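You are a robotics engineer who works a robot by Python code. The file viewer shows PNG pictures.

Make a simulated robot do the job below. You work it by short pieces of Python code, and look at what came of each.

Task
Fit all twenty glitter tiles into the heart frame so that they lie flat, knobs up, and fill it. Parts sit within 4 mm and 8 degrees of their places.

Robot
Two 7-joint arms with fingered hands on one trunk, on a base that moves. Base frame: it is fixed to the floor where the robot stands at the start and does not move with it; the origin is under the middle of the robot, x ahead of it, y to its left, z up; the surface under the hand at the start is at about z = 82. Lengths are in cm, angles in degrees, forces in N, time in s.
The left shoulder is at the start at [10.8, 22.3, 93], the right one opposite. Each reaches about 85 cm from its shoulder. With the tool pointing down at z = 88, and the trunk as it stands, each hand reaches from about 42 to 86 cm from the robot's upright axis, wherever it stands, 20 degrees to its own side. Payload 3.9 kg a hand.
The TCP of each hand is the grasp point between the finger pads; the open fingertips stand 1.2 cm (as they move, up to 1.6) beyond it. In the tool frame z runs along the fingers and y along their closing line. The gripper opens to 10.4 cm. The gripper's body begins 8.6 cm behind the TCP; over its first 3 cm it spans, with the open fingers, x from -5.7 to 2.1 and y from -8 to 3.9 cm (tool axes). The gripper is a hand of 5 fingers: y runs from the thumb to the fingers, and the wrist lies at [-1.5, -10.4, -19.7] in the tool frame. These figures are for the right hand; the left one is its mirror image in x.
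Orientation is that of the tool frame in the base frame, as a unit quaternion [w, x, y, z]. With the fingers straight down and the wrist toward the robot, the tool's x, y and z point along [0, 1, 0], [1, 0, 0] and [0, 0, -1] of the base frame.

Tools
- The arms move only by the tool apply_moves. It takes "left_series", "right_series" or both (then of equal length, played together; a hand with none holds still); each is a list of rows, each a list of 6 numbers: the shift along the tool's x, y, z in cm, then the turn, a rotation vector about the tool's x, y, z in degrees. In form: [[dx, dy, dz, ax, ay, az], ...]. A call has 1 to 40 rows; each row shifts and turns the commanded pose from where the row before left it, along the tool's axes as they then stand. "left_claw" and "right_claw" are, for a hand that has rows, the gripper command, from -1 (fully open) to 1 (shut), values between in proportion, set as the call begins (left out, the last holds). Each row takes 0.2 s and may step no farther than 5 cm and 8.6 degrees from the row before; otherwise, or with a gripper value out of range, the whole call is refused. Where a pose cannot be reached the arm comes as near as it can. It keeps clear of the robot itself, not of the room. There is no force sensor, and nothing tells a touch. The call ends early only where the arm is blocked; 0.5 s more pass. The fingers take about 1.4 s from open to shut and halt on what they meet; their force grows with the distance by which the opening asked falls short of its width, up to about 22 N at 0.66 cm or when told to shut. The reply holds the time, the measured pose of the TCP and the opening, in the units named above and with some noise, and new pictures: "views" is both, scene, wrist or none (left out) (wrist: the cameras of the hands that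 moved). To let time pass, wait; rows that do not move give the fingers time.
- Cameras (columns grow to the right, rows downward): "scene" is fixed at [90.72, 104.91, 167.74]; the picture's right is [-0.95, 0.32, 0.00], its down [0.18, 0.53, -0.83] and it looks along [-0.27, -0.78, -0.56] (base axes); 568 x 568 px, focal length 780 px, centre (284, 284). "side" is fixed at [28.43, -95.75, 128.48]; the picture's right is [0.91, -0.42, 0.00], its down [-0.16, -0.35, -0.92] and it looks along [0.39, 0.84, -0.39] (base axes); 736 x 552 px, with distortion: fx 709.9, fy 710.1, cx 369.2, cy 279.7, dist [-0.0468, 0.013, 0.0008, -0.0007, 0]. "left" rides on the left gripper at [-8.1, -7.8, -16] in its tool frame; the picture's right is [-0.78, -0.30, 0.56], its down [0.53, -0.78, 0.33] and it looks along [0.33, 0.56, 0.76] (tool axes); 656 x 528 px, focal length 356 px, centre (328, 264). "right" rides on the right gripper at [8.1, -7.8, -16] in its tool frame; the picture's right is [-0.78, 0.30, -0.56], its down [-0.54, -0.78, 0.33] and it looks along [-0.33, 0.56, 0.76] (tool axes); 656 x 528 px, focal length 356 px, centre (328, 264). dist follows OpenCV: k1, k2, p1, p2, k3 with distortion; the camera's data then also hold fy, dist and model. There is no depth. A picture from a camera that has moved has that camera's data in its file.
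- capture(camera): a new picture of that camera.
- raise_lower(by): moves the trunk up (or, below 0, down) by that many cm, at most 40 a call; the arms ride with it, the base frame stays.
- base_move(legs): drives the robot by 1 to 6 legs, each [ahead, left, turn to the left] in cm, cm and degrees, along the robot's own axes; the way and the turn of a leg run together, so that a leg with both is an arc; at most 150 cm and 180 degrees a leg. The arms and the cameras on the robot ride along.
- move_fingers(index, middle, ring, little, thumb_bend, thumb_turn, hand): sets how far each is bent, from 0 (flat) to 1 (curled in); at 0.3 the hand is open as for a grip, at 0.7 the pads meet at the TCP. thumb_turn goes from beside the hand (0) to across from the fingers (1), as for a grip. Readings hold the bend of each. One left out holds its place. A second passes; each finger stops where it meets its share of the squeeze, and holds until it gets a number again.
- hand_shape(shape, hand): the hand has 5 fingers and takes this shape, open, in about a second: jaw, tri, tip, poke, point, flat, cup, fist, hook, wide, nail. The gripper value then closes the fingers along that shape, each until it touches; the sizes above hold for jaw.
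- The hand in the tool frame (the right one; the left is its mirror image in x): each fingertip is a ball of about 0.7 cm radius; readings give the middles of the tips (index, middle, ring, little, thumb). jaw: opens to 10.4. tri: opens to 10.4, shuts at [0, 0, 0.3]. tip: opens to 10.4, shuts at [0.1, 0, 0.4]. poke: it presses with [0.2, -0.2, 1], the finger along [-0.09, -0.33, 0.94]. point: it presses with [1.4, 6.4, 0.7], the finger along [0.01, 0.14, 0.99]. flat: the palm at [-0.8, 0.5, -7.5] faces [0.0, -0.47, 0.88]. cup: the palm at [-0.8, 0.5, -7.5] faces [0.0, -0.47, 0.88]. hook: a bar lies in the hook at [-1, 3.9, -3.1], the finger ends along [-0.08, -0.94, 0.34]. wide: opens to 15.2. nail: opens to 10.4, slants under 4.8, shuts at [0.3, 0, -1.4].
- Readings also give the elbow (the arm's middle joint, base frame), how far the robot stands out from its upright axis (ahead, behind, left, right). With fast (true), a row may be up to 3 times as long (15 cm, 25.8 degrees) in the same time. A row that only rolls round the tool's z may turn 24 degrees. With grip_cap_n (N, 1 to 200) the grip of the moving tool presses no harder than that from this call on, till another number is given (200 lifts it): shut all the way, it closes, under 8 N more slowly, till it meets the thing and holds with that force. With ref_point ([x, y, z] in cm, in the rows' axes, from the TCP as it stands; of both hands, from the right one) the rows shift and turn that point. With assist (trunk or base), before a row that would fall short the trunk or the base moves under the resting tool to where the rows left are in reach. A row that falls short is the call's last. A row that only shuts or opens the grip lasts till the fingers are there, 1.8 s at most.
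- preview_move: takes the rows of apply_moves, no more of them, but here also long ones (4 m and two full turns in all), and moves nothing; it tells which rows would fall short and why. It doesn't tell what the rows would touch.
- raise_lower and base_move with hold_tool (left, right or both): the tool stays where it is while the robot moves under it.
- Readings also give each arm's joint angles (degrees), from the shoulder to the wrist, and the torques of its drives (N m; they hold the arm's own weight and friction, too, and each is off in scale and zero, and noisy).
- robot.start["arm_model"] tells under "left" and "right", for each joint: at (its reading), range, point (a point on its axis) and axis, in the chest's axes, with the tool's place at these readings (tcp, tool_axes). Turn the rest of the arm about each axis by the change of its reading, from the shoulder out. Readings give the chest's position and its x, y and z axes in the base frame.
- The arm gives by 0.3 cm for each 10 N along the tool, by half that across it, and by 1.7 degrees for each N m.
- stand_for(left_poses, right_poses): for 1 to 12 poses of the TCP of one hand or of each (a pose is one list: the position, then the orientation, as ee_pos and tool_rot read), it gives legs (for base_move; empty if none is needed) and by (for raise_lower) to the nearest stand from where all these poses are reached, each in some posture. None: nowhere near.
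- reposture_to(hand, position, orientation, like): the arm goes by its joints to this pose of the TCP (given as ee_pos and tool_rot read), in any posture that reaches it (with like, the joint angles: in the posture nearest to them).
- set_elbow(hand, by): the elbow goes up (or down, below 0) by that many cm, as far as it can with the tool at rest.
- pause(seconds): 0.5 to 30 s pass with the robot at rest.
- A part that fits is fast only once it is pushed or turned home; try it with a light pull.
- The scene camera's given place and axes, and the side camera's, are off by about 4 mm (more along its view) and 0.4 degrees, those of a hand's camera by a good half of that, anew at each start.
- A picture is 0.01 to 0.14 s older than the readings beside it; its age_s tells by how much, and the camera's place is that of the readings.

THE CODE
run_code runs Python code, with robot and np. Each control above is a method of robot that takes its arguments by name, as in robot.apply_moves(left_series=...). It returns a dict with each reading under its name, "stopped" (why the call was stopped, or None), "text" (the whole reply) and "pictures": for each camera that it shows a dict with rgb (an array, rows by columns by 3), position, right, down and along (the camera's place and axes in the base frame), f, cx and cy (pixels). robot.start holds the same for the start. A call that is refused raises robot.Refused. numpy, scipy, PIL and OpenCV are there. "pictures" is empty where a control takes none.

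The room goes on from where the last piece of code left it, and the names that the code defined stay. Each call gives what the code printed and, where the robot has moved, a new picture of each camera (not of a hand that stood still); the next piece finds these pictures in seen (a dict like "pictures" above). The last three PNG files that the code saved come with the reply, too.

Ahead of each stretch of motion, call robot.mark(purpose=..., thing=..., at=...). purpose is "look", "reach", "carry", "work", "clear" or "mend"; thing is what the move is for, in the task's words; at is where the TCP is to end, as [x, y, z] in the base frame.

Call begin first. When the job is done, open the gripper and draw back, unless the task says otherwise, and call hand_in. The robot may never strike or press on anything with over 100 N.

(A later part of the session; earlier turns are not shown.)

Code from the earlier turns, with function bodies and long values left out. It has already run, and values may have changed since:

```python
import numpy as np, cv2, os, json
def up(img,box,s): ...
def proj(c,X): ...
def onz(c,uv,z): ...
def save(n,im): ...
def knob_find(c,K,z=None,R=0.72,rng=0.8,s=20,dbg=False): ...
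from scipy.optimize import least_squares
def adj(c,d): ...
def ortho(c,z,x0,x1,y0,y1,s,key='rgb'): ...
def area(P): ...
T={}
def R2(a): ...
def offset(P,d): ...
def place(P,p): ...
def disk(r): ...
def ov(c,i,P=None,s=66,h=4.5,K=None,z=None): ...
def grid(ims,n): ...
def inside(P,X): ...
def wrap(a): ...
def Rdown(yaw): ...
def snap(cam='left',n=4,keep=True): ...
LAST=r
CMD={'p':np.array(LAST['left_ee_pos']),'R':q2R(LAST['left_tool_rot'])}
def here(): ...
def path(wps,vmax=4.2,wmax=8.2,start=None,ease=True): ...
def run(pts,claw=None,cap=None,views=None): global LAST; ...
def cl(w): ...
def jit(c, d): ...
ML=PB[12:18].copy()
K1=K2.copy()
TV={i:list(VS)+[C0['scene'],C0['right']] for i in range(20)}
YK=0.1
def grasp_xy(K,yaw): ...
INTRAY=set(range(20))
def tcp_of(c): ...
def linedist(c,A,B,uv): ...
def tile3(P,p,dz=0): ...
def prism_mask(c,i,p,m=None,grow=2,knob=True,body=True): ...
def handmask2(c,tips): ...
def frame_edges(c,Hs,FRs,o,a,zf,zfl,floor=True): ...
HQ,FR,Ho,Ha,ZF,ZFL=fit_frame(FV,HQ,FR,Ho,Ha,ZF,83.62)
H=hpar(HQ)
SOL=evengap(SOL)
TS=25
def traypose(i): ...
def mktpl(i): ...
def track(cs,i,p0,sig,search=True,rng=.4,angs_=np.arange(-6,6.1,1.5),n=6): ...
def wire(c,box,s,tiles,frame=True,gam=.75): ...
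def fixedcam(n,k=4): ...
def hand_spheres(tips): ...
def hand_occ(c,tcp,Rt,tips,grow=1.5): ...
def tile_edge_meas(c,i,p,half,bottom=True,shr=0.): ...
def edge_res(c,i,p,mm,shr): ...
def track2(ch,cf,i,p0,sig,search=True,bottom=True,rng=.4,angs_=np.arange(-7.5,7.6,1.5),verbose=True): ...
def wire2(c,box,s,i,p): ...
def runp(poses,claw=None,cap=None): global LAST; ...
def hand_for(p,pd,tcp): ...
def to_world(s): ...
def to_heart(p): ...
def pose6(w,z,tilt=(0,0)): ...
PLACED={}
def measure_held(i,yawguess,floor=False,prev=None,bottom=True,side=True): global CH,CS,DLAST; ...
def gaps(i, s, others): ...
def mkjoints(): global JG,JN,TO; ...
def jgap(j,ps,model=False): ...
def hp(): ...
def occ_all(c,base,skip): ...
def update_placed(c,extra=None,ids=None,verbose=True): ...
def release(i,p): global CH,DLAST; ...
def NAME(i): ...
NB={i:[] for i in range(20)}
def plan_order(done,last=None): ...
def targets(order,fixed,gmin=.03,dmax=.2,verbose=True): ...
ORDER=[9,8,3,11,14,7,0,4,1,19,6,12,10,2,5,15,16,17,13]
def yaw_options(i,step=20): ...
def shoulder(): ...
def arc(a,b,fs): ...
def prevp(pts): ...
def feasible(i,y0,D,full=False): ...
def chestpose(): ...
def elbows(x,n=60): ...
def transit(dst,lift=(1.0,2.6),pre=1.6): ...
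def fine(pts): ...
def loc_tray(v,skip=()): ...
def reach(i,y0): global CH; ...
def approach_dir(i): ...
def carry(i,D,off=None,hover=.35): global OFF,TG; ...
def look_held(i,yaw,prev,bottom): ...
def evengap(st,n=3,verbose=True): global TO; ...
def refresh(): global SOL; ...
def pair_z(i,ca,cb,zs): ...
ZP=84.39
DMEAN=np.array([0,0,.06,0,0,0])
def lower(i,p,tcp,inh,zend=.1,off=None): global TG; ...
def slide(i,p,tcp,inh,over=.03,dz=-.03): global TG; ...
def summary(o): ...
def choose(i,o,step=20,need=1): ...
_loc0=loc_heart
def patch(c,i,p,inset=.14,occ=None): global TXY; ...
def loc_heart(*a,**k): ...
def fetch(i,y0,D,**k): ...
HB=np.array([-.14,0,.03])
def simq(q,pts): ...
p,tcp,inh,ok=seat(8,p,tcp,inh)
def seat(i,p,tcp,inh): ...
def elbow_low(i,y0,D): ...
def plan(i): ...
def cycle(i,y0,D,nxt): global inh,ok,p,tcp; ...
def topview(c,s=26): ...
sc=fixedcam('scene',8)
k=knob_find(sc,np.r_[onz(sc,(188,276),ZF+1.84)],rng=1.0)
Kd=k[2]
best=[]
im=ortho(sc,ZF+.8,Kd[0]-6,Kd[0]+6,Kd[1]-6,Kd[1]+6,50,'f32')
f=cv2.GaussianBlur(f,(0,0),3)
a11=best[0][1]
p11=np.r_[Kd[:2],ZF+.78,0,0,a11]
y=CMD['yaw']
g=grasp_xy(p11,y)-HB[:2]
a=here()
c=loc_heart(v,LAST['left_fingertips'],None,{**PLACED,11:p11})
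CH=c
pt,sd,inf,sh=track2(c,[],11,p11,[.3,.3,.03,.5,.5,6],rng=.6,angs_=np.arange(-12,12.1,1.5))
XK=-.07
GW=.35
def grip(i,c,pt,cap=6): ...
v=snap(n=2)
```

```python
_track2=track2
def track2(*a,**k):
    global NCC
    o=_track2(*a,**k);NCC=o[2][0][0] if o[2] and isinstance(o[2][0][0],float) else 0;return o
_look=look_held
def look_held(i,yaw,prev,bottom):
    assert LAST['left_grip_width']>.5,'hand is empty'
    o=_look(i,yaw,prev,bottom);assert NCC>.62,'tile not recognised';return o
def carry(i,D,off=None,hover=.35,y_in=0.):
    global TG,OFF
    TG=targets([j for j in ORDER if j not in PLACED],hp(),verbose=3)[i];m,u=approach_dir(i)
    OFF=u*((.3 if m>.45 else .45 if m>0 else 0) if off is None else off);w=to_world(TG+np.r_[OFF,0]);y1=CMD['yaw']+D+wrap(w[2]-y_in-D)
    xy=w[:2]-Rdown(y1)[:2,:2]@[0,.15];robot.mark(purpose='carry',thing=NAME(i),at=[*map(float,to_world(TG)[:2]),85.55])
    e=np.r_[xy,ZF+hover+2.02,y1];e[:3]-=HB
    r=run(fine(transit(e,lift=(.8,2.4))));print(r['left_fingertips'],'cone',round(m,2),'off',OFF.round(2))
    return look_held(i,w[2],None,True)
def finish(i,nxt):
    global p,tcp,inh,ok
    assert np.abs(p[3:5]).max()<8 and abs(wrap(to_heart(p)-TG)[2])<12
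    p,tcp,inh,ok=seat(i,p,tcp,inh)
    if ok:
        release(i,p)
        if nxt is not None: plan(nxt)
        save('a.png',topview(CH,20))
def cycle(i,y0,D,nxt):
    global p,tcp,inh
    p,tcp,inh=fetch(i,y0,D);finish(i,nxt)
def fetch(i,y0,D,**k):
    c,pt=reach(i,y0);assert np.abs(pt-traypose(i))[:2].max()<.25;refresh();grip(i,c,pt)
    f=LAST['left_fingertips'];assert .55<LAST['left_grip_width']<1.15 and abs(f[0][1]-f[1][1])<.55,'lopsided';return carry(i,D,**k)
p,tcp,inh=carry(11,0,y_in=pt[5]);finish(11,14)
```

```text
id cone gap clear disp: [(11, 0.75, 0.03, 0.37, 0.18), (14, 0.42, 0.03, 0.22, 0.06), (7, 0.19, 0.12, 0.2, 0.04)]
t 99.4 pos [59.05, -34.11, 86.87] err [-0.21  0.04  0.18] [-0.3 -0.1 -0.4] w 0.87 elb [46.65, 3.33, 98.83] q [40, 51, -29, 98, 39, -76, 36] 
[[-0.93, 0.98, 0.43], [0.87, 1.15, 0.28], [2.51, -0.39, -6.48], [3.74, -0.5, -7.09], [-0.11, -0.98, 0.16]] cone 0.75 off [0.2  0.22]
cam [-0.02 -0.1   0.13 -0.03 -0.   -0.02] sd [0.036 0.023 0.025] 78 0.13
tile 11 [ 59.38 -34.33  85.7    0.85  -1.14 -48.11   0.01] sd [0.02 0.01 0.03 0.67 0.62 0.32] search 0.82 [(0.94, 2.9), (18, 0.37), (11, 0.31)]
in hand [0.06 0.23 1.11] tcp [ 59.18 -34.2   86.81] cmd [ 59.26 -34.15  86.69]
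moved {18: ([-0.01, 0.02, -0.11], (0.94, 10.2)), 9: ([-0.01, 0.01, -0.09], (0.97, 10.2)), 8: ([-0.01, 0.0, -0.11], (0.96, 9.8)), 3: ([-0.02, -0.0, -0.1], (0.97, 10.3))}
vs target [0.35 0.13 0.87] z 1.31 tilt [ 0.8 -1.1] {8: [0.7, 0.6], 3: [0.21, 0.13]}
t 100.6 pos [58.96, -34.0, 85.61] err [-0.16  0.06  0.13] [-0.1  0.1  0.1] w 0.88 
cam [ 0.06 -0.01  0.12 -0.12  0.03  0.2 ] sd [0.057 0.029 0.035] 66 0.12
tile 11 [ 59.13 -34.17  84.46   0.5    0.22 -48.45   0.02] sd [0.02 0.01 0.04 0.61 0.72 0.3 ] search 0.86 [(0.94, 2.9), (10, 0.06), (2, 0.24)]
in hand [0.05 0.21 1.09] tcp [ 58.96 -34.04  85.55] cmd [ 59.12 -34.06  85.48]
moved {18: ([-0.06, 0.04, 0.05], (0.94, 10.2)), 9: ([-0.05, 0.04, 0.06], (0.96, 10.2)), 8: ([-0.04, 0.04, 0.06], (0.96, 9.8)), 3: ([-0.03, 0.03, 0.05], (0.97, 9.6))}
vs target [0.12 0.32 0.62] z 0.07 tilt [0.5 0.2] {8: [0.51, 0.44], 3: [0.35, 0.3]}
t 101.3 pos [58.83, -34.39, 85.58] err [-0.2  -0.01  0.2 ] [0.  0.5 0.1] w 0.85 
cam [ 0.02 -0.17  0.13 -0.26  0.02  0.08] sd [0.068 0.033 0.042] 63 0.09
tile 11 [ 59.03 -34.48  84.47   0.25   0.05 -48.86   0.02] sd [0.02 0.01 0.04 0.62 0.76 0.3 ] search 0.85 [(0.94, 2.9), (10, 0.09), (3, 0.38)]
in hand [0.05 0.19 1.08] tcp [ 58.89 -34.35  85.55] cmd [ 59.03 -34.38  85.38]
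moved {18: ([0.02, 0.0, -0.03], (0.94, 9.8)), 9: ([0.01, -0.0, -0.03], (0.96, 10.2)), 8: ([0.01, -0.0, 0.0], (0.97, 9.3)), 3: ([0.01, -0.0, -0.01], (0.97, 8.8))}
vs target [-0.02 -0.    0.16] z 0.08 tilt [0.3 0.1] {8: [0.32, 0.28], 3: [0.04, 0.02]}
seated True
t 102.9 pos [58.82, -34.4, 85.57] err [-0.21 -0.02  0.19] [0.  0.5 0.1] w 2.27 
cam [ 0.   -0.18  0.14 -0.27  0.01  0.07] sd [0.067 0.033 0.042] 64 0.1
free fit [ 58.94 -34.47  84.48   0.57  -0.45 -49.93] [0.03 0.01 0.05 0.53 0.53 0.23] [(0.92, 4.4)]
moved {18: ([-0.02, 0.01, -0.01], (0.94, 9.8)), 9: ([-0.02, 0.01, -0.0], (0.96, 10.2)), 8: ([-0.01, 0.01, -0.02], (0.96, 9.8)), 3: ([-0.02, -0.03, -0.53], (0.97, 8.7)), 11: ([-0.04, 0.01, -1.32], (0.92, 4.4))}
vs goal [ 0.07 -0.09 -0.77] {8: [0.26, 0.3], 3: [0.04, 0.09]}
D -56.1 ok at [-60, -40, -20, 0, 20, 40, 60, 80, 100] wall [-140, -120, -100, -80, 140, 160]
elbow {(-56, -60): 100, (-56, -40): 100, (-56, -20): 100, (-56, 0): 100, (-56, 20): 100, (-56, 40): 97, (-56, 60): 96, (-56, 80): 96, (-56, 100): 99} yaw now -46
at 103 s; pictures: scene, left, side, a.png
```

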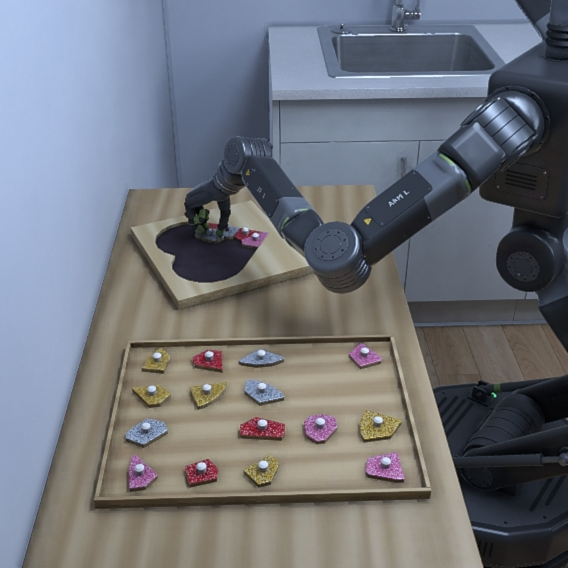

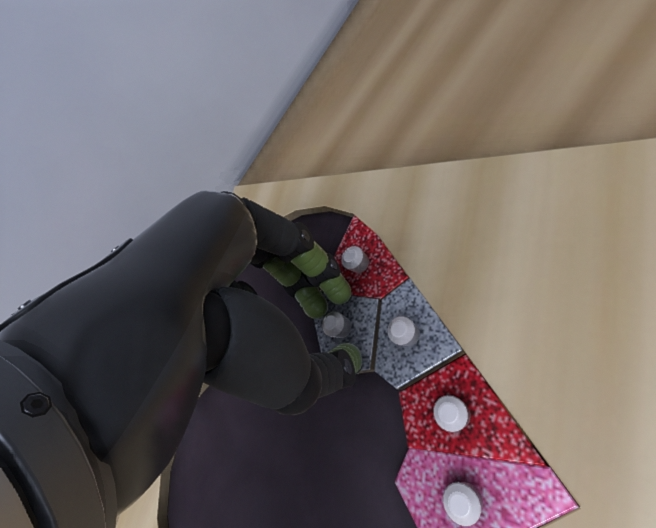

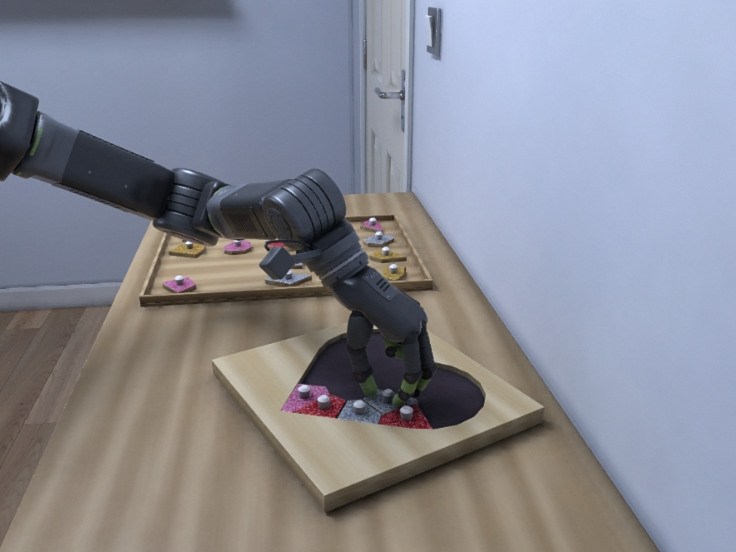

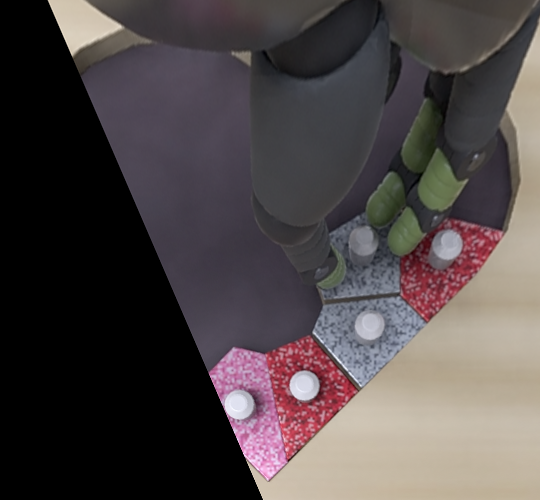

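```python
def loc_heart(v,tips,held=None,placed={},verbose=True):
    c=_loc0(v,tips,held,placed,False);c['ks']=.9965;c0=adj(v,ML);base=c['occ'].copy()
    if held is not None:
        tcp,Rt=tcp_of(c);prism_mask(c,held[0],np.r_[tcp+Rt@[0,.08,1.2],0,0,held[1]],base,grow=5)
    X=[];Uv=[];Sg=[];pp=np.array([[1.2,0],[-.6,1],[-.6,-1]])
    for j,q in placed.items():
        if j not in PLACED or j==FRESH or (q[:3]-c['position'])@c['along']<5: continue
        cc=dict(c);cc['occ']=occ_all(c,base,j);im,m,sv_=patch(cc,j,q)
        if m.sum()/TS**2<4 or sv_.min()<7: continue
        pj,sd,info,sc=track([cc],j,q,[.2,.2,.004,.05,.05,2],True,.28,[0],n=3)
        if info and info[0][0]>.7: X.append(tile3(pp,q));Uv.append(proj(c,tile3(pp,pj)));Sg+=[.08*sv_.mean()]*3
    if X:
        X=np.vstack(X);Uv=np.vstack(Uv);Sg=np.array(Sg)[:,None];mm=c['mm'];E=frame_edges(c,H,FR,Ho,Ha,ZF,ZFL)
        A=np.array([E[j][2] for j,_,_ in mm]);B=np.array([E[j][3] for j,_,_ in mm]);uv=np.array([x[1] for x in mm]);w=np.array([1 if E[j][0]=='rim' else .6 for j,_,_ in mm])
        s=least_squares(lambda d:np.r_[linedist(jit(c0,d),A,B,uv)/.3*w,((proj(jit(c0,d),X)-Uv)/Sg).ravel(),(d-DMEAN)/[.1,.1,.08,.08,.08,.1]],c['d'],loss='soft_l1')
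        c1=jit(c0,s.x);c1.update(occ=c['occ'],mm=mm,d=s.x,ks=.9965,sd=np.sqrt(np.diag(np.linalg.inv(s.jac.T@s.jac))));c=c1
    if verbose: print('cam',c['d'].round(2),'sd',c['sd'][:3].round(3),len(c['mm']),len(X)//3)
    return c
FRESH=None
_release=release
def release(i,p):
    global FRESH
    FRESH=i;_release(i,p);FRESH=None
_upd=update_placed
def update_placed(c,extra=None,ids=None,verbose=True):
    o=_upd(c,extra,ids,False);big={j:x for j,x in o.items() if x[0]=='low' or max(abs(x[0][0]),abs(x[0][1]))>.03 or abs(x[0][2])>.4}
    print('seen',list(o),'moved',big);return o
cycle(14,40,-56.1,7)
```

```text
t 108.4 pos [49.03, 27.56, 86.91] err [-0.1   0.22  0.01] [-0.1 -0.2 -0.1] w 2.26 elb [25.2, 27.74, 132.7] q [48, 144, -110, 128, 29, -38, 128] 
tray (array([-0.14,  0.1 ,  0.11, -0.  ,  0.01,  0.01]), 4, np.float64(0.16)) tcp [48.91 27.62 86.85] cmd [49.13 27.34 86.9 ]
tile in tray off [-0.    0.02 -0.    0.    0.01 -0.07] [(0.98, 14.6)]
oversize 0.022 rms 0.026 worst [(17, 18, 0.11), (0, 7, 0.1), (17, 18, -0.09), (-1, 0, 0.09), (0, 7, -0.08), (-1, 17, 0.06)]
t 109.3 pos [49.25, 27.2, 84.83] err [-0.05  0.08  0.16] [-0.1 -0.2 -0.1] w 2.26 elb [26.12, 28.59, 130.56] q [51, 140, -113, 127, 26, -40, 129] 
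knob in tool [0.02 0.1  1.29] [0.   0.02 0.03] [(0.92, 9.1)]
t 111.0 pos [49.28, 27.36, 84.74] err [0.03 0.17 0.07] [-0.1 -0.2 -0.1] w 0.6 elb [26.02, 28.9, 130.53] q [52, 140, -113, 127, 26, -40, 129] 
[[-0.86, 0.85, 0.34], [0.92, 0.86, 0.4], [2.39, -0.66, -6.24], [3.59, -0.8, -6.84], [-0.05, -1.2, 0.34]]
id cone gap clear disp: [(14, 0.42, 0.04, 0.23, 0.1), (7, 0.19, 0.13, 0.22, 0.05), (0, 0.39, 0.09, 0.27, 0.0)]
t 116.7 pos [63.75, -38.92, 86.73] err [-0.19 -0.15  0.04] [ 0.1  0.1 -0.2] w 0.69 elb [46.41, -5.79, 100.71] q [56, 40, -42, 79, 25, -86, 60] 
[[-0.82, 0.92, 0.35], [0.92, 0.86, 0.4], [2.48, -0.49, -6.51], [3.74, -0.61, -7.18], [0.02, -1.19, 0.12]] cone 0.42 off [0.29 0.34]
cam [ 0.04 -0.15  0.06 -0.06  0.01  0.04] sd [0.025 0.006 0.026] 55 3
tile 14 [ 63.71 -38.84  85.7    1.82   2.53 -49.7    0.01] sd [0.01 0.01 0.02 0.21 0.22 0.12] search 0.81 [(0.94, 7.6), (28, 0.33), (17, 0.57)]
in hand [-0.05 -0.02  1.13] tcp [ 63.75 -38.8   86.83] cmd [ 63.94 -38.77  86.69]
seen [8, 3, 11] moved {}
vs target [0.05 0.34 6.55] z 1.31 tilt [1.8 2.5] {-1: [0.45, 0.17, 0.65, 0.37, 0.69, 0.53], 3: [0.34, -0.3]}
t 118.1 pos [63.95, -38.7, 85.89] err [-0.19  0.01  0.41] [-0.  -0.1  0.3] w 0.77 
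cam [-0.03 -0.03  0.05 -0.06 -0.01  0.05] sd [0.022 0.008 0.028] 54 3
tile 14 [ 63.98 -38.72  84.74   7.58   1.65 -56.39   0.01] sd [0.01 0.   0.02 0.22 0.22 0.11] search 0.63 [(0.94, 7.2), (16, 0.18), (8, 0.32)]
in hand [ 0.05 -0.08  1.12] tcp [ 63.99 -38.76  85.87] cmd [ 64.14 -38.71  85.48]
seen [8, 3, 11] moved {8: ([0.04, -0.04, -0.04], (0.95, 4.5)), 11: ([-0.03, 0.1, 0.48], (0.93, 10.1))}
vs target [ 0.34  0.44 -0.11] z 0.35 tilt [7.6 1.6] {-1: [0.57, 0.59, 0.5, 0.51, 0.38, 0.38], 3: [0.22, 0.22]}
NOT IN
at 118 s; pictures: scene, left, side, a.png
```

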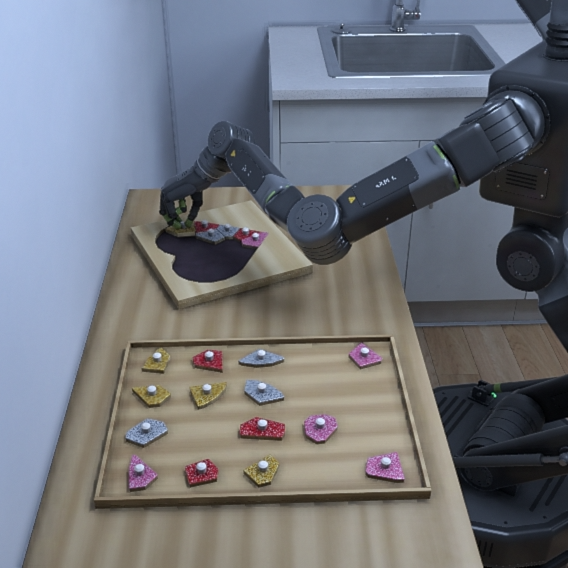

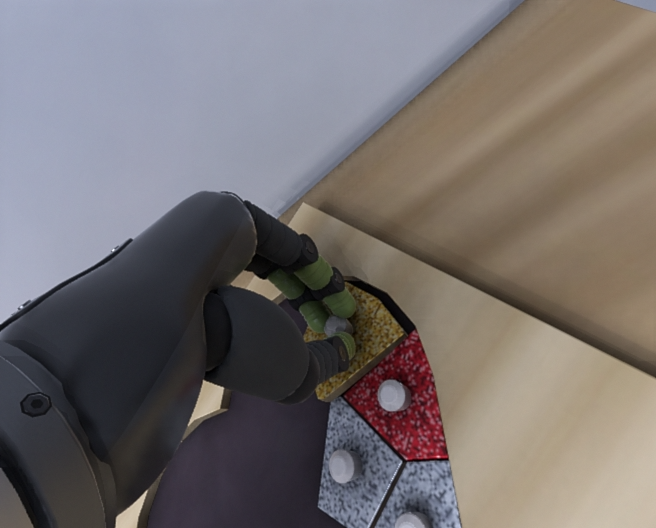

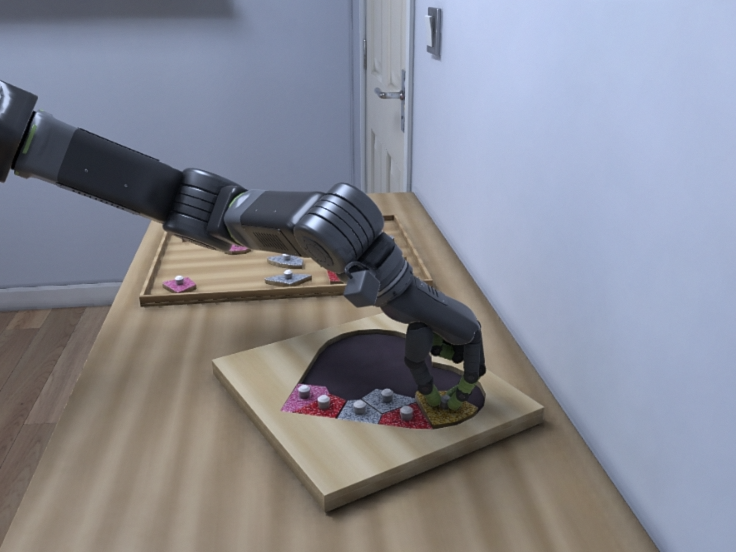

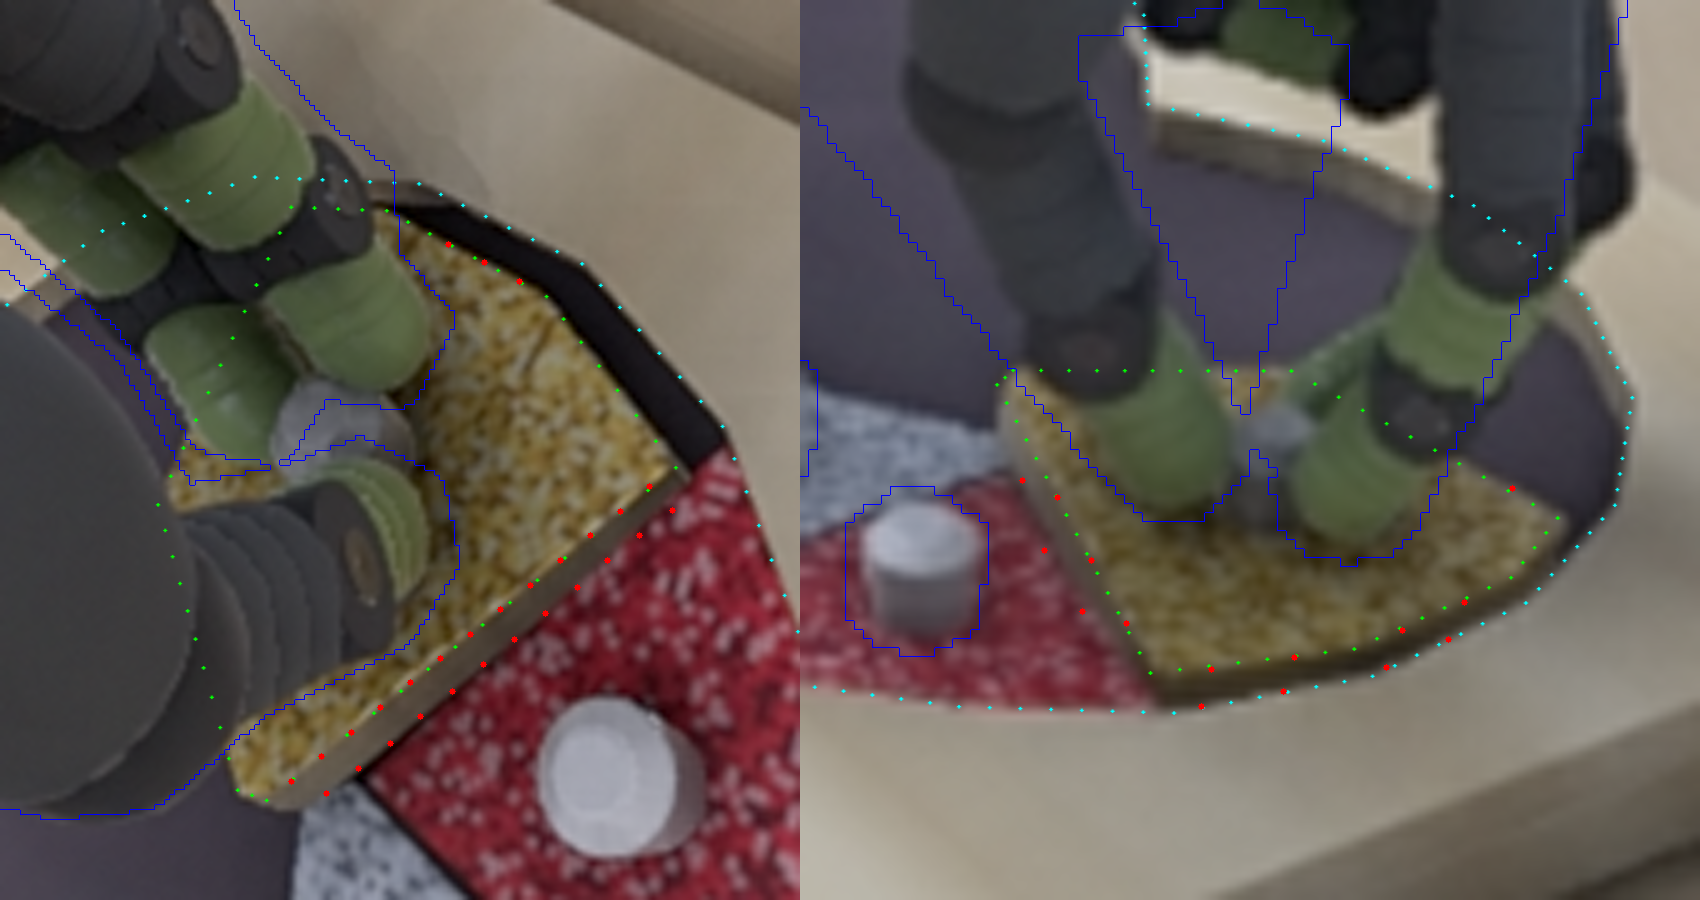

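```python
def sep(P,Q):
    # signed separation of two convex outlines
    a=(-inside(P,Q)).min(0).max();b=(-inside(Q,P)).min(0).max();return max(a,b)
OVS=.022
def realgaps(i,s,others,lim=.6):
    P=place(offset(T[i],-OVS),s);o={}
    for j,q in others.items():
        if j!=i and np.linalg.norm(q[:2]-s[:2])<8:
            g=sep(P,place(offset(T[j],-OVS),q))
            if g<lim:o[j]=round(float(g),2)
    Hc=H.astype(np.float32);w=min(cv2.pointPolygonTest(Hc,(float(x),float(y)),True) for x,y in P);w=min(w,-inside(P,H[:1]).min(1)[0])
    if w<lim:o[-1]=round(float(w),2)
    return o
print({i:{j:g for j,g in realgaps(i,SOL[i],SOL,.45).items() if g<.04 or not any({a,b}=={i,j} for a,b,*_ in JN)} for i in range(20)})
for j in(11,14,4,1,3): print(j,[v.round(2).tolist() for v in place(T[j],SOL[j]) if np.linalg.norm(v-[2,-6.2])<1.2])
print('now',realgaps(14,to_heart(p),hp()),wrap(to_heart(PLACED[11])-SOL[11]).round(2),wrap(to_heart(p)-SOL[14]).round(2))
best=lambda j:sorted([c_ for c_ in TV[j] if c_['f']<400 and patch(c_,j,traypose(j))[1].sum()>.55*area(T[j])*TS**2],key=lambda c_:np.linalg.norm(c_['position']-K1[j]))[0]
save('a.png',grid([ov(best(j),j,s=50,h=4.2) for j in(11,14,4,1,12,19,6,0)],4))
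```

```text
{0: {7: 0.03}, 1: {}, 2: {15: 0.1}, 3: {}, 4: {11: -0.06}, 5: {}, 6: {10: 0.4}, 7: {0: 0.03}, 8: {}, 9: {}, 10: {6: 0.4}, 11: {14: -0.0, 4: -0.06}, 12: {19: 0.04, -1: 0.01}, 13: {}, 14: {11: -0.0}, 15: {2: 0.1}, 16: {}, 17: {18: 0.01}, 18: {17: 0.01}, 19: {12: 0.04}}
11 [[1.81, -6.46], [2.18, -5.99]]
14 [[2.19, -6.2], [1.83, -6.36]]
4 [[2.0, -6.06]]
1 [[2.12, -5.8]]
3 [[1.73, -6.5]]
now {3: 0.22, 11: -0.1, -1: 0.38} [ 0.04 -0.02 -0.4 ] [ 0.24  0.43 -0.27]
at 118 s; pictures: a.png
```

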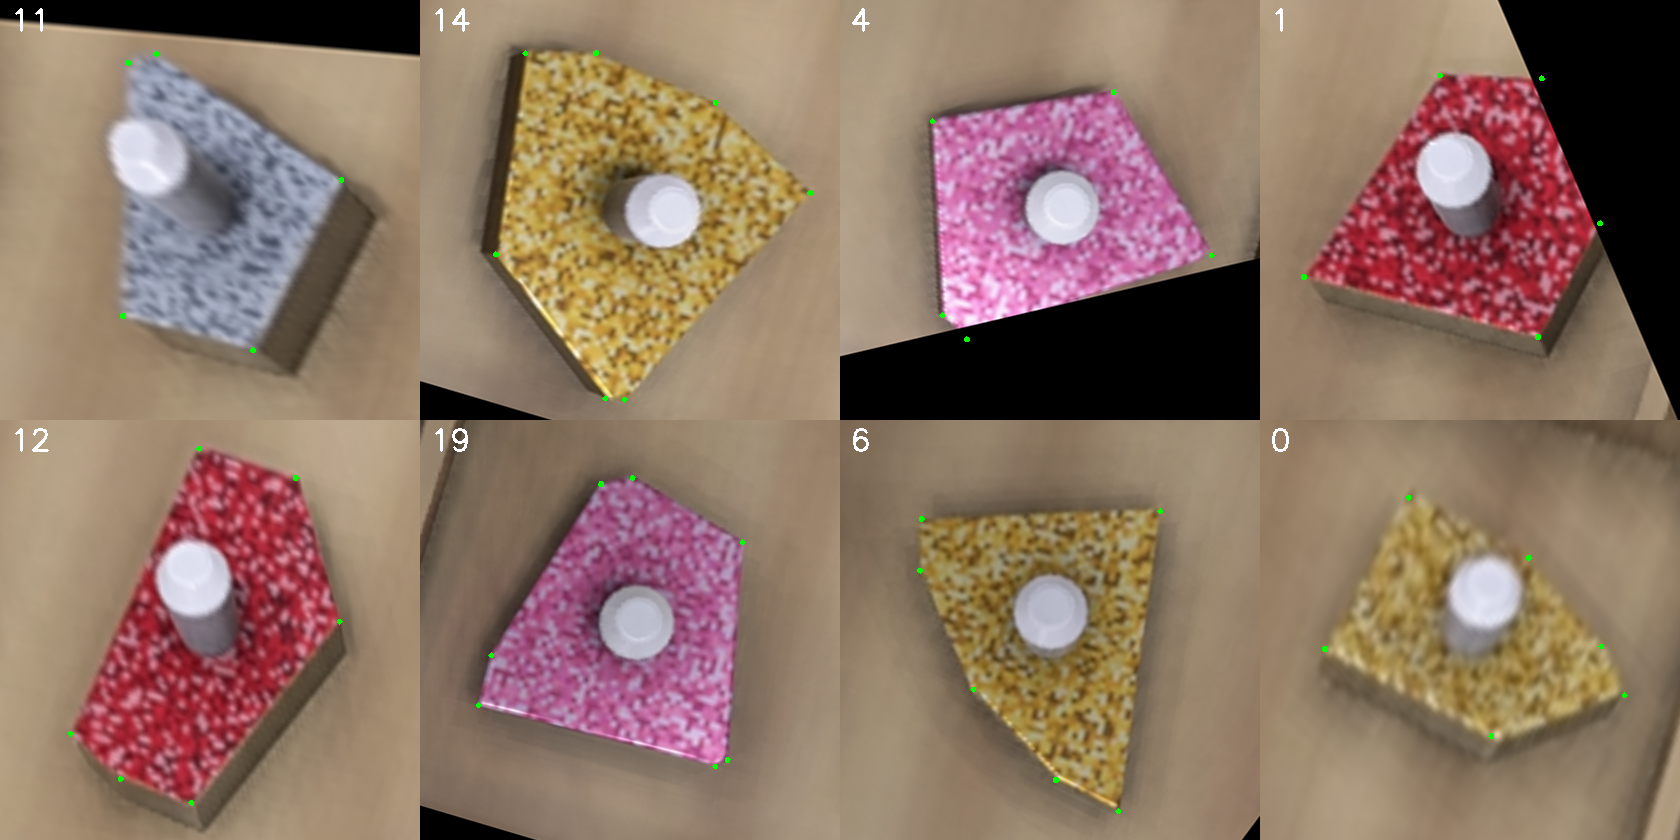

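```python
_mk=mkjoints
def mkjoints():
    global JN,NB
    _mk();have={frozenset(j[:2]) for j in JN}
    def add(a,b,X0,X1):
        X0,X1=np.array(X0),np.array(X1);u=(X1-X0)/np.linalg.norm(X1-X0);N=np.array([u[1],-u[0]]);N=N*np.sign(N@(SOL[b][:2]-SOL[a][:2]))
        if frozenset((a,b)) not in have: JN.append((a,b,X0,X1,N));JG[X0.tobytes()]=np.array([.06,.06])
    add(11,14,(1.84,-6.48),(2.07,-6.19));add(4,11,(2.09,-6.16),(2.21,-6.01))
    for a,b in((12,19),(2,15)):
        P=place(T[a],SOL[a]);Q=place(T[b],SOL[b]);k=(-inside(P,Q)).min(0).argmax();A,B=P[k],P[(k+1)%len(P)];u=(B-A)/np.linalg.norm(B-A)
        m=Q[(-inside(P,Q))[:,k].argmin()];t=np.clip((m-A)@u,.12,np.linalg.norm(B-A)-.12);add(a,b,A+u*(t-.12),A+u*(t+.12))
    NB={i:[] for i in range(20)}
    for a,b,X0,X1,N in JN:
        if a>=0:NB[a].append((b,N))
        NB[b].append((a,-N))
mkjoints();print([(a,b,X0.round(1),N.round(2)) for a,b,X0,X1,N in JN[-4:]])
rest=[j for j in ORDER if j not in PLACED];TG=targets(rest,hp())[14]
def best_off(i,tg,maxr=.5):
    o=hp();best=(-9,None)
    for r_ in np.arange(0,maxr+.01,.05):
        for a in np.radians(np.arange(0,360,10)) if r_ else [0]:
            d=r_*np.array([np.cos(a),np.sin(a)]);g=min(min(v) for v in gaps(i,tg+np.r_[d,0],o).values());s=min(g,.24)-.04*r_
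            if s>best[0]: best=(s,d,g)
    return best[1],best[2]
OFF,g=best_off(14,TG);print('off',OFF,g,wrap(TG-SOL[14]).round(2))
robot.mark(purpose='mend',thing='gold glitter tile caught on its neighbour',at=[*map(float,to_world(TG)[:2]),86.4])
w=to_world(TG+np.r_[OFF,0]);d=np.r_[w[:2]-p[:2],0]
runp([(CMD['p']+[0,0,.5],CMD['R']),(CMD['p']+d+[0,0,1.0],CMD['R'])])
p,tcp,inh=look_held(14,w[2],inh,True)
```

```text
[(11, 14, array([ 1.8, -6.5]), array([ 0.78, -0.62])), (4, 11, array([ 2.1, -6.2]), array([-0.78,  0.62])), (12, 19, array([5.6, 4. ]), array([ 0.7 , -0.72])), (2, 15, array([ 0.7, 11.6]), array([-0.94, -0.34]))]
id cone gap clear disp: [(14, 0.22, 0.06, 0.16, 0.02), (7, 0.19, 0.08, 0.16, 0.01), (0, 0.39, 0.03, 0.21, 0.08), (4, -0.62, 0.09, 0.09, 0.03), (1, 0.57, 0.03, 0.28, 0.06), (19, 0.59, 0.03, 0.29, 0.05), (6, 0.24, 0.07, 0.18, 0.06), (12, 0.7, 0.03, 0.34, 0.09), (10, 0.32, 0.06, 0.21, 0.06), (2, 0.12, 0.1, 0.15, 0.07), (5, 0.38, 0.03, 0.2, 0.06), (15, 0.29, 0.05, 0.18, 0.08), (16, 0.55, 0.03, 0.28, 0.13), (17, -0.46, 0.1, 0.1, 0.01), (13, -0.9, 0.1, 0.1, 0.03)]
off [0.38302222 0.3213938 ] 0.16 [-0.   -0.02  0.2 ]
t 119.0 pos [64.07, -38.67, 86.59] err [-0.22  0.16  0.11] [0.2 0.  0.2] w 0.59 
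cam [ 0.01  0.05  0.03 -0.03  0.01  0.01] sd [0.018 0.006 0.022] 67 3
tile 14 [ 64.11 -38.8   85.32   2.96  -0.95 -55.26   0.01] sd [0.01 0.   0.01 0.2  0.21 0.11] search 0.74 [(0.95, 7.8), (28, 0.22), (17, 0.26)]
in hand [-0.03 -0.08  1.15] tcp [ 64.16 -38.77  86.47] cmd [ 64.29 -38.83  86.48]
seen [8, 3, 11] moved {11: ([0.02, 0.04, 0.48], (0.93, 10.1))}
vs target [0.37 0.35 0.65] z 0.93 tilt [ 3. -1.] {-1: [0.52, 0.48, 0.42, 0.39, 0.28, 0.26], 3: [0.41, 0.3], 11: [0.13, 0.12]}
at 119 s; pictures: scene, left, side, a.png
```

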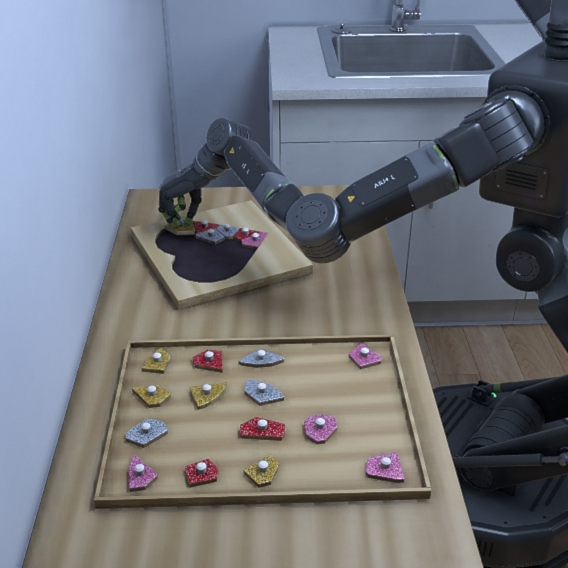

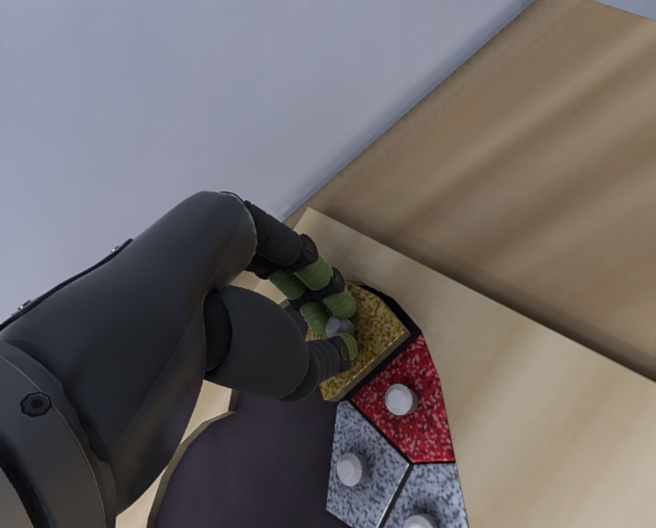

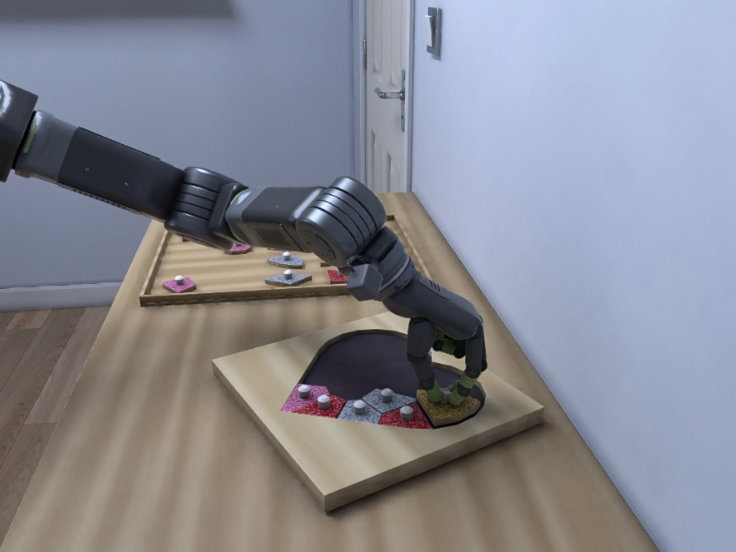

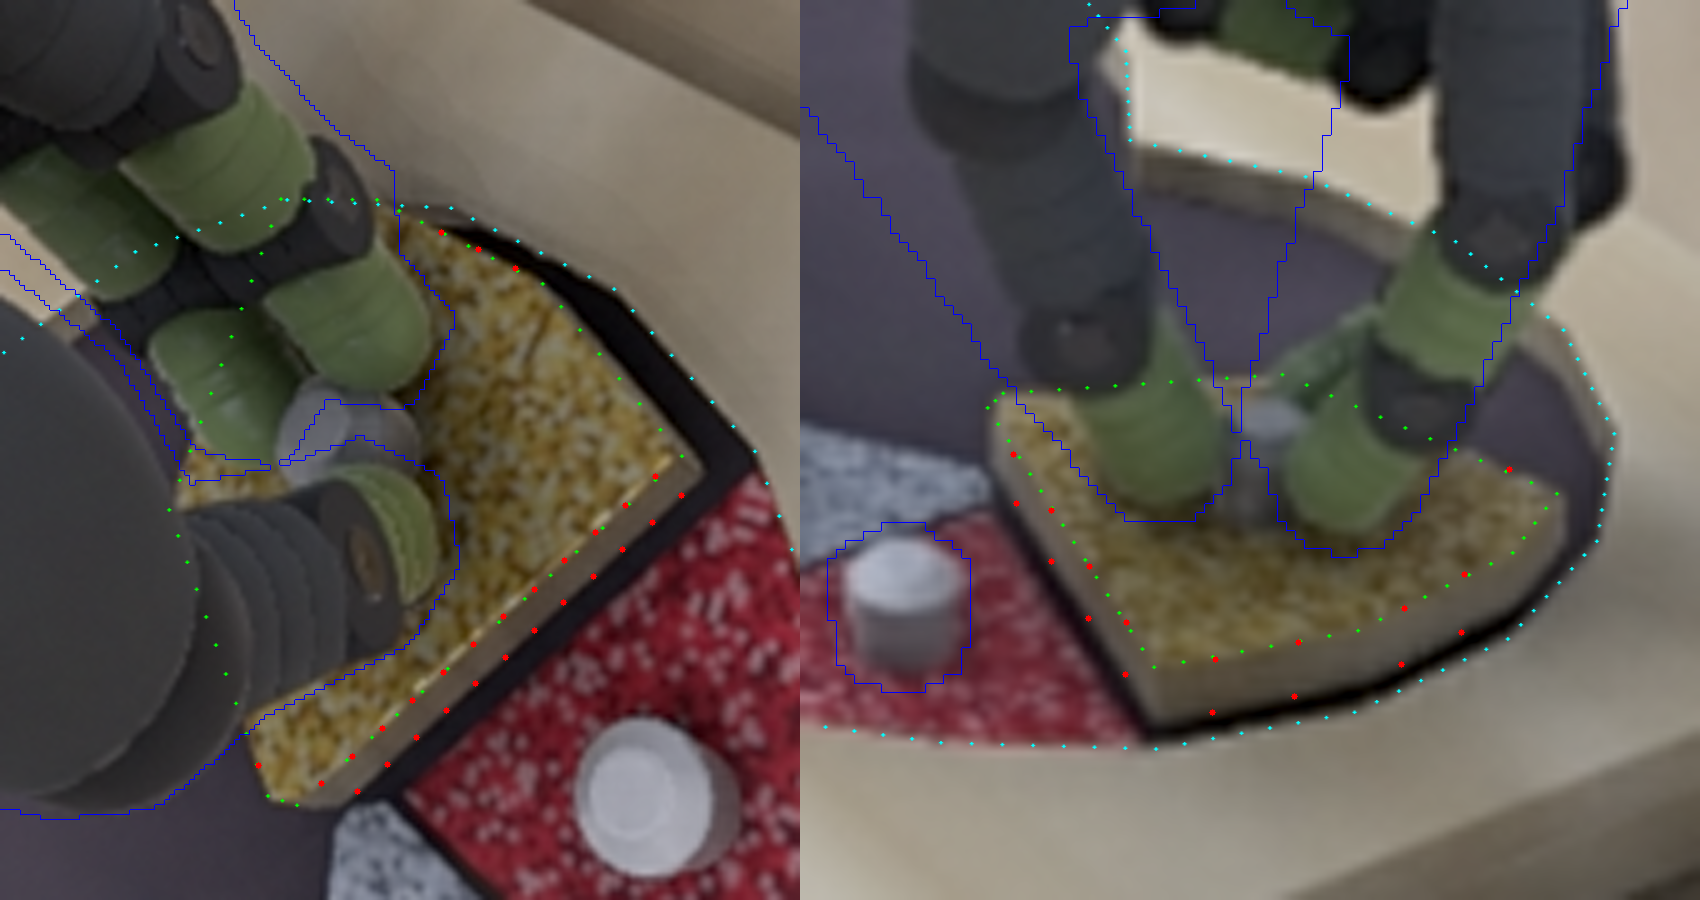

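```python
def lower(i,p,tcp,inh,zend=.12):
    global TG,OFF
    TG=targets([j for j in ORDER if j not in PLACED],hp(),verbose=False)[i];OFF,g=best_off(i,TG);print('off',OFF.round(2),'clear',g)
    w=to_world(TG+np.r_[OFF,0]);tl=p[3:5]*.1;z0=p[2]
    n=max(1,int(np.ceil(abs(wrap(w[2]-p[5]))/4)));poses=[]
    for k in range(1,n+1):
        f=k/n;poses.append(hand_for(p,np.r_[p[:2]+(w[:2]-p[:2])*f,z0+(min(z0,max(z0-.15,ZP+1.05))-z0)*f,p[3:5]+(tl-p[3:5])*f,p[5]+wrap(w[2]-p[5])*f],tcp))
    poses+=[hand_for(p,pose6(w,z,tl),tcp) for z in(min(z0,ZP+.95),ZP+.5,ZP+zend)]
    runp(poses);return look_held(i,w[2],inh,False)
robot.mark(purpose='carry',thing=NAME(14),at=[*map(float,to_world(TG)[:2]),85.55])
finish(14,None)
if ok:
    for x in plan_order(list(PLACED))[:5]:
        print(round(x[0],1),x[1],x[2]);targets(x[1],hp())
```

```text
off [0.38 0.32] clear 0.17
t 120.2 pos [64.24, -38.86, 85.68] err [-0.09 -0.06  0.01] [-0.1  0.5  0. ] w 0.75 
cam [ 0.18 -0.1   0.1  -0.04 -0.    0.05] sd [0.028 0.009 0.032] 50 3
tile 14 [ 64.18 -38.78  84.52   1.49   1.11 -56.09   0.01] sd [0.01 0.   0.02 0.21 0.22 0.11] search 0.87 [(0.95, 7.3), (16, 0.17), (9, 0.52)]
in hand [ 0.03 -0.06  1.11] tcp [ 64.2  -38.75  85.63] cmd [ 64.33 -38.8   85.67]
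seen [8, 3, 11] moved {8: ([-0.07, 0.02, 0.07], (0.94, 4.2)), 3: ([-0.06, 0.01, 0.02], (0.97, 12.1)), 11: ([-0.06, 0.02, 0.03], (0.92, 9.8))}
vs target [ 0.43  0.36 -0.21] z 0.13 tilt [1.5 1.1] {-1: [0.53, 0.53, 0.4, 0.4, 0.22, 0.22], 3: [0.49, 0.46], 11: [0.26, 0.26]}
t 121.1 pos [63.74, -39.02, 85.59] err [-0.13  0.18  0.09] [-0.1 -0.1 -0.1] w 0.77 
cam [ 0.08 -0.08  0.05  0.01 -0.01 -0.03] sd [0.026 0.009 0.034] 48 3
tile 14 [ 63.78 -39.22  84.45   0.41  -0.   -55.81   0.01] sd [0.01 0.   0.02 0.22 0.22 0.12] search 0.91 [(0.95, 7.4), (16, 0.48), (9, 0.76)]
in hand [ 0.03 -0.06  1.1 ] tcp [ 63.78 -39.16  85.55] cmd [ 63.87 -39.2   85.5 ]
seen [8, 3, 11] moved {}
vs target [ 0.02 -0.03  0.16] z 0.06 tilt [ 0.4 -0. ] {-1: [0.05, 0.04, 0.07, 0.05, 0.08, 0.07], 3: [0.16, 0.1], 11: [0.14, 0.14]}
seated True
t 122.7 pos [63.79, -39.09, 85.69] err [-0.08  0.11  0.19] [-0.1 -0.1 -0.1] w 2.5 
cam [ 0.03 -0.06  0.24  0.01 -0.01  0.04] sd [0.026 0.01  0.042] 48 3
free fit [ 63.8  -39.23  84.39   0.2   -0.14 -55.55] [0.02 0.   0.03 0.22 0.26 0.09] [(0.94, 9.5)]
seen [8, 3, 11, 14] moved {8: ([0.04, -0.0, 0.01], (0.95, 4.2))}
vs goal [-0.01 -0.06  0.52] {-1: [0.04, 0.02, 0.06, 0.03, 0.07, 0.05], 3: [0.21, 0.15], 11: [0.12, 0.12]}
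105.5 [13, 17, 7, 1, 4, 0, 16, 10, 19, 15, 6, 5, 2, 12] [0.48, 0.17, 0.19, 0.87, 0.06, 0.01, 0.76, 0.58, 0.08, 0.29, 0.24, 0.61, -0.04, -0.74]
id cone gap clear disp: [(13, 0.48, 0.03, 0.25, 0.12), (17, 0.17, 0.09, 0.16, 0.1), (7, 0.19, 0.06, 0.14, 0.05), (1, 0.87, 0.03, 0.42, 0.06), (4, 0.06, 0.09, 0.12, 0.06), (0, 0.01, 0.1, 0.11, 0.08), (16, 0.76, 0.03, 0.37, 0.19), (10, 0.58, 0.03, 0.29, 0.2), (19, 0.08, 0.09, 0.13, 0.07), (15, 0.29, 0.03, 0.16, 0.16), (6, 0.24, 0.04, 0.14, 0.02), (5, 0.61, 0.03, 0.31, 0.2), (2, -0.04, 0.12, 0.12, 0.11), (12, -0.74, 0.07, 0.07, 0.1)]
108.3 [7, 1, 4, 0, 19, 6, 2, 12, 10, 5, 15, 16, 17, 13] [0.19, 1.0, 0.06, 0.01, 0.59, 0.24, 0.86, 0.12, 0.32, 0.38, 0.29, 0.55, -0.46, -0.9]
id cone gap clear disp: [(7, 0.19, 0.06, 0.15, 0.04), (1, 1.0, 0.04, 0.49, 0.02), (4, 0.06, 0.09, 0.12, 0.06), (0, 0.01, 0.1, 0.11, 0.1), (19, 0.59, 0.03, 0.29, 0.04), (6, 0.24, 0.09, 0.2, 0.05), (2, 0.86, 0.03, 0.42, 0.07), (12, 0.12, 0.1, 0.16, 0.06), (10, 0.32, 0.03, 0.17, 0.03), (5, 0.38, 0.03, 0.2, 0.09), (15, 0.29, 0.04, 0.17, 0.09), (16, 0.55, 0.03, 0.28, 0.14), (17, -0.46, 0.08, 0.08, 0.04), (13, -0.9, 0.08, 0.08, 0.06)]
110.6 [13, 17, 16, 15, 5, 2, 12, 10, 7, 6, 1, 4, 0, 19] [0.48, 0.17, 0.76, 0.29, 0.86, -0.04, 0.23, 0.2, 0.19, 0.09, 0.46, 0.06, 0.01, -0.72]
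id cone gap clear disp: [(13, 0.48, 0.03, 0.25, 0.16), (17, 0.17, 0.08, 0.15, 0.11), (16, 0.76, 0.03, 0.37, 0.2), (15, 0.29, 0.04, 0.17, 0.16), (5, 0.86, 0.03, 0.42, 0.2), (2, -0.04, 0.12, 0.12, 0.11), (12, 0.23, 0.03, 0.13, 0.15), (10, 0.2, 0.08, 0.18, 0.14), (7, 0.19, 0.05, 0.14, 0.06), (6, 0.09, 0.07, 0.11, 0.12), (1, 0.46, 0.03, 0.24, 0.06), (4, 0.06, 0.09, 0.12, 0.07), (0, 0.01, 0.1, 0.11, 0.07), (19, -0.72, 0.1, 0.1, 0.08)]
111.4 [13, 17, 7, 0, 16, 1, 10, 19, 15, 6, 5, 2, 12, 4] [0.48, 0.17, 0.19, 0.39, 0.76, 0.87, 0.58, 0.08, 0.29, 0.24, 0.61, -0.04, -0.74, -0.64]
id cone gap clear disp: [(13, 0.48, 0.03, 0.25, 0.12), (17, 0.17, 0.08, 0.16, 0.1), (7, 0.19, 0.08, 0.17, 0.01), (0, 0.39, 0.04, 0.22, 0.06), (16, 0.76, 0.03, 0.37, 0.2), (1, 0.87, 0.03, 0.42, 0.07), (10, 0.58, 0.03, 0.29, 0.2), (19, 0.08, 0.11, 0.15, 0.06), (15, 0.29, 0.04, 0.17, 0.16), (6, 0.24, 0.04, 0.14, 0.01), (5, 0.61, 0.03, 0.31, 0.2), (2, -0.04, 0.13, 0.13, 0.11), (12, -0.74, 0.08, 0.08, 0.1), (4, -0.64, 0.09, 0.09, 0.01)]
112.6 [7, 1, 4, 0, 19, 6, 2, 12, 10, 5, 15, 16, 13, 17] [0.19, 1.0, 0.06, 0.01, 0.59, 0.24, 0.86, 0.12, 0.32, 0.38, 0.29, 0.55, -0.67, -0.71]
id cone gap clear disp: [(7, 0.19, 0.06, 0.15, 0.04), (1, 1.0, 0.04, 0.49, 0.02), (4, 0.06, 0.09, 0.12, 0.06), (0, 0.01, 0.1, 0.11, 0.1), (19, 0.59, 0.03, 0.29, 0.04), (6, 0.24, 0.09, 0.2, 0.05), (2, 0.86, 0.03, 0.42, 0.07), (12, 0.12, 0.1, 0.16, 0.06), (10, 0.32, 0.03, 0.17, 0.03), (5, 0.38, 0.03, 0.2, 0.09), (15, 0.29, 0.04, 0.17, 0.09), (16, 0.55, 0.03, 0.28, 0.14), (13, -0.67, 0.09, 0.09, 0.06), (17, -0.71, 0.08, 0.08, 0.04)]
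at 123 s; pictures: scene, left, side, a.png
```

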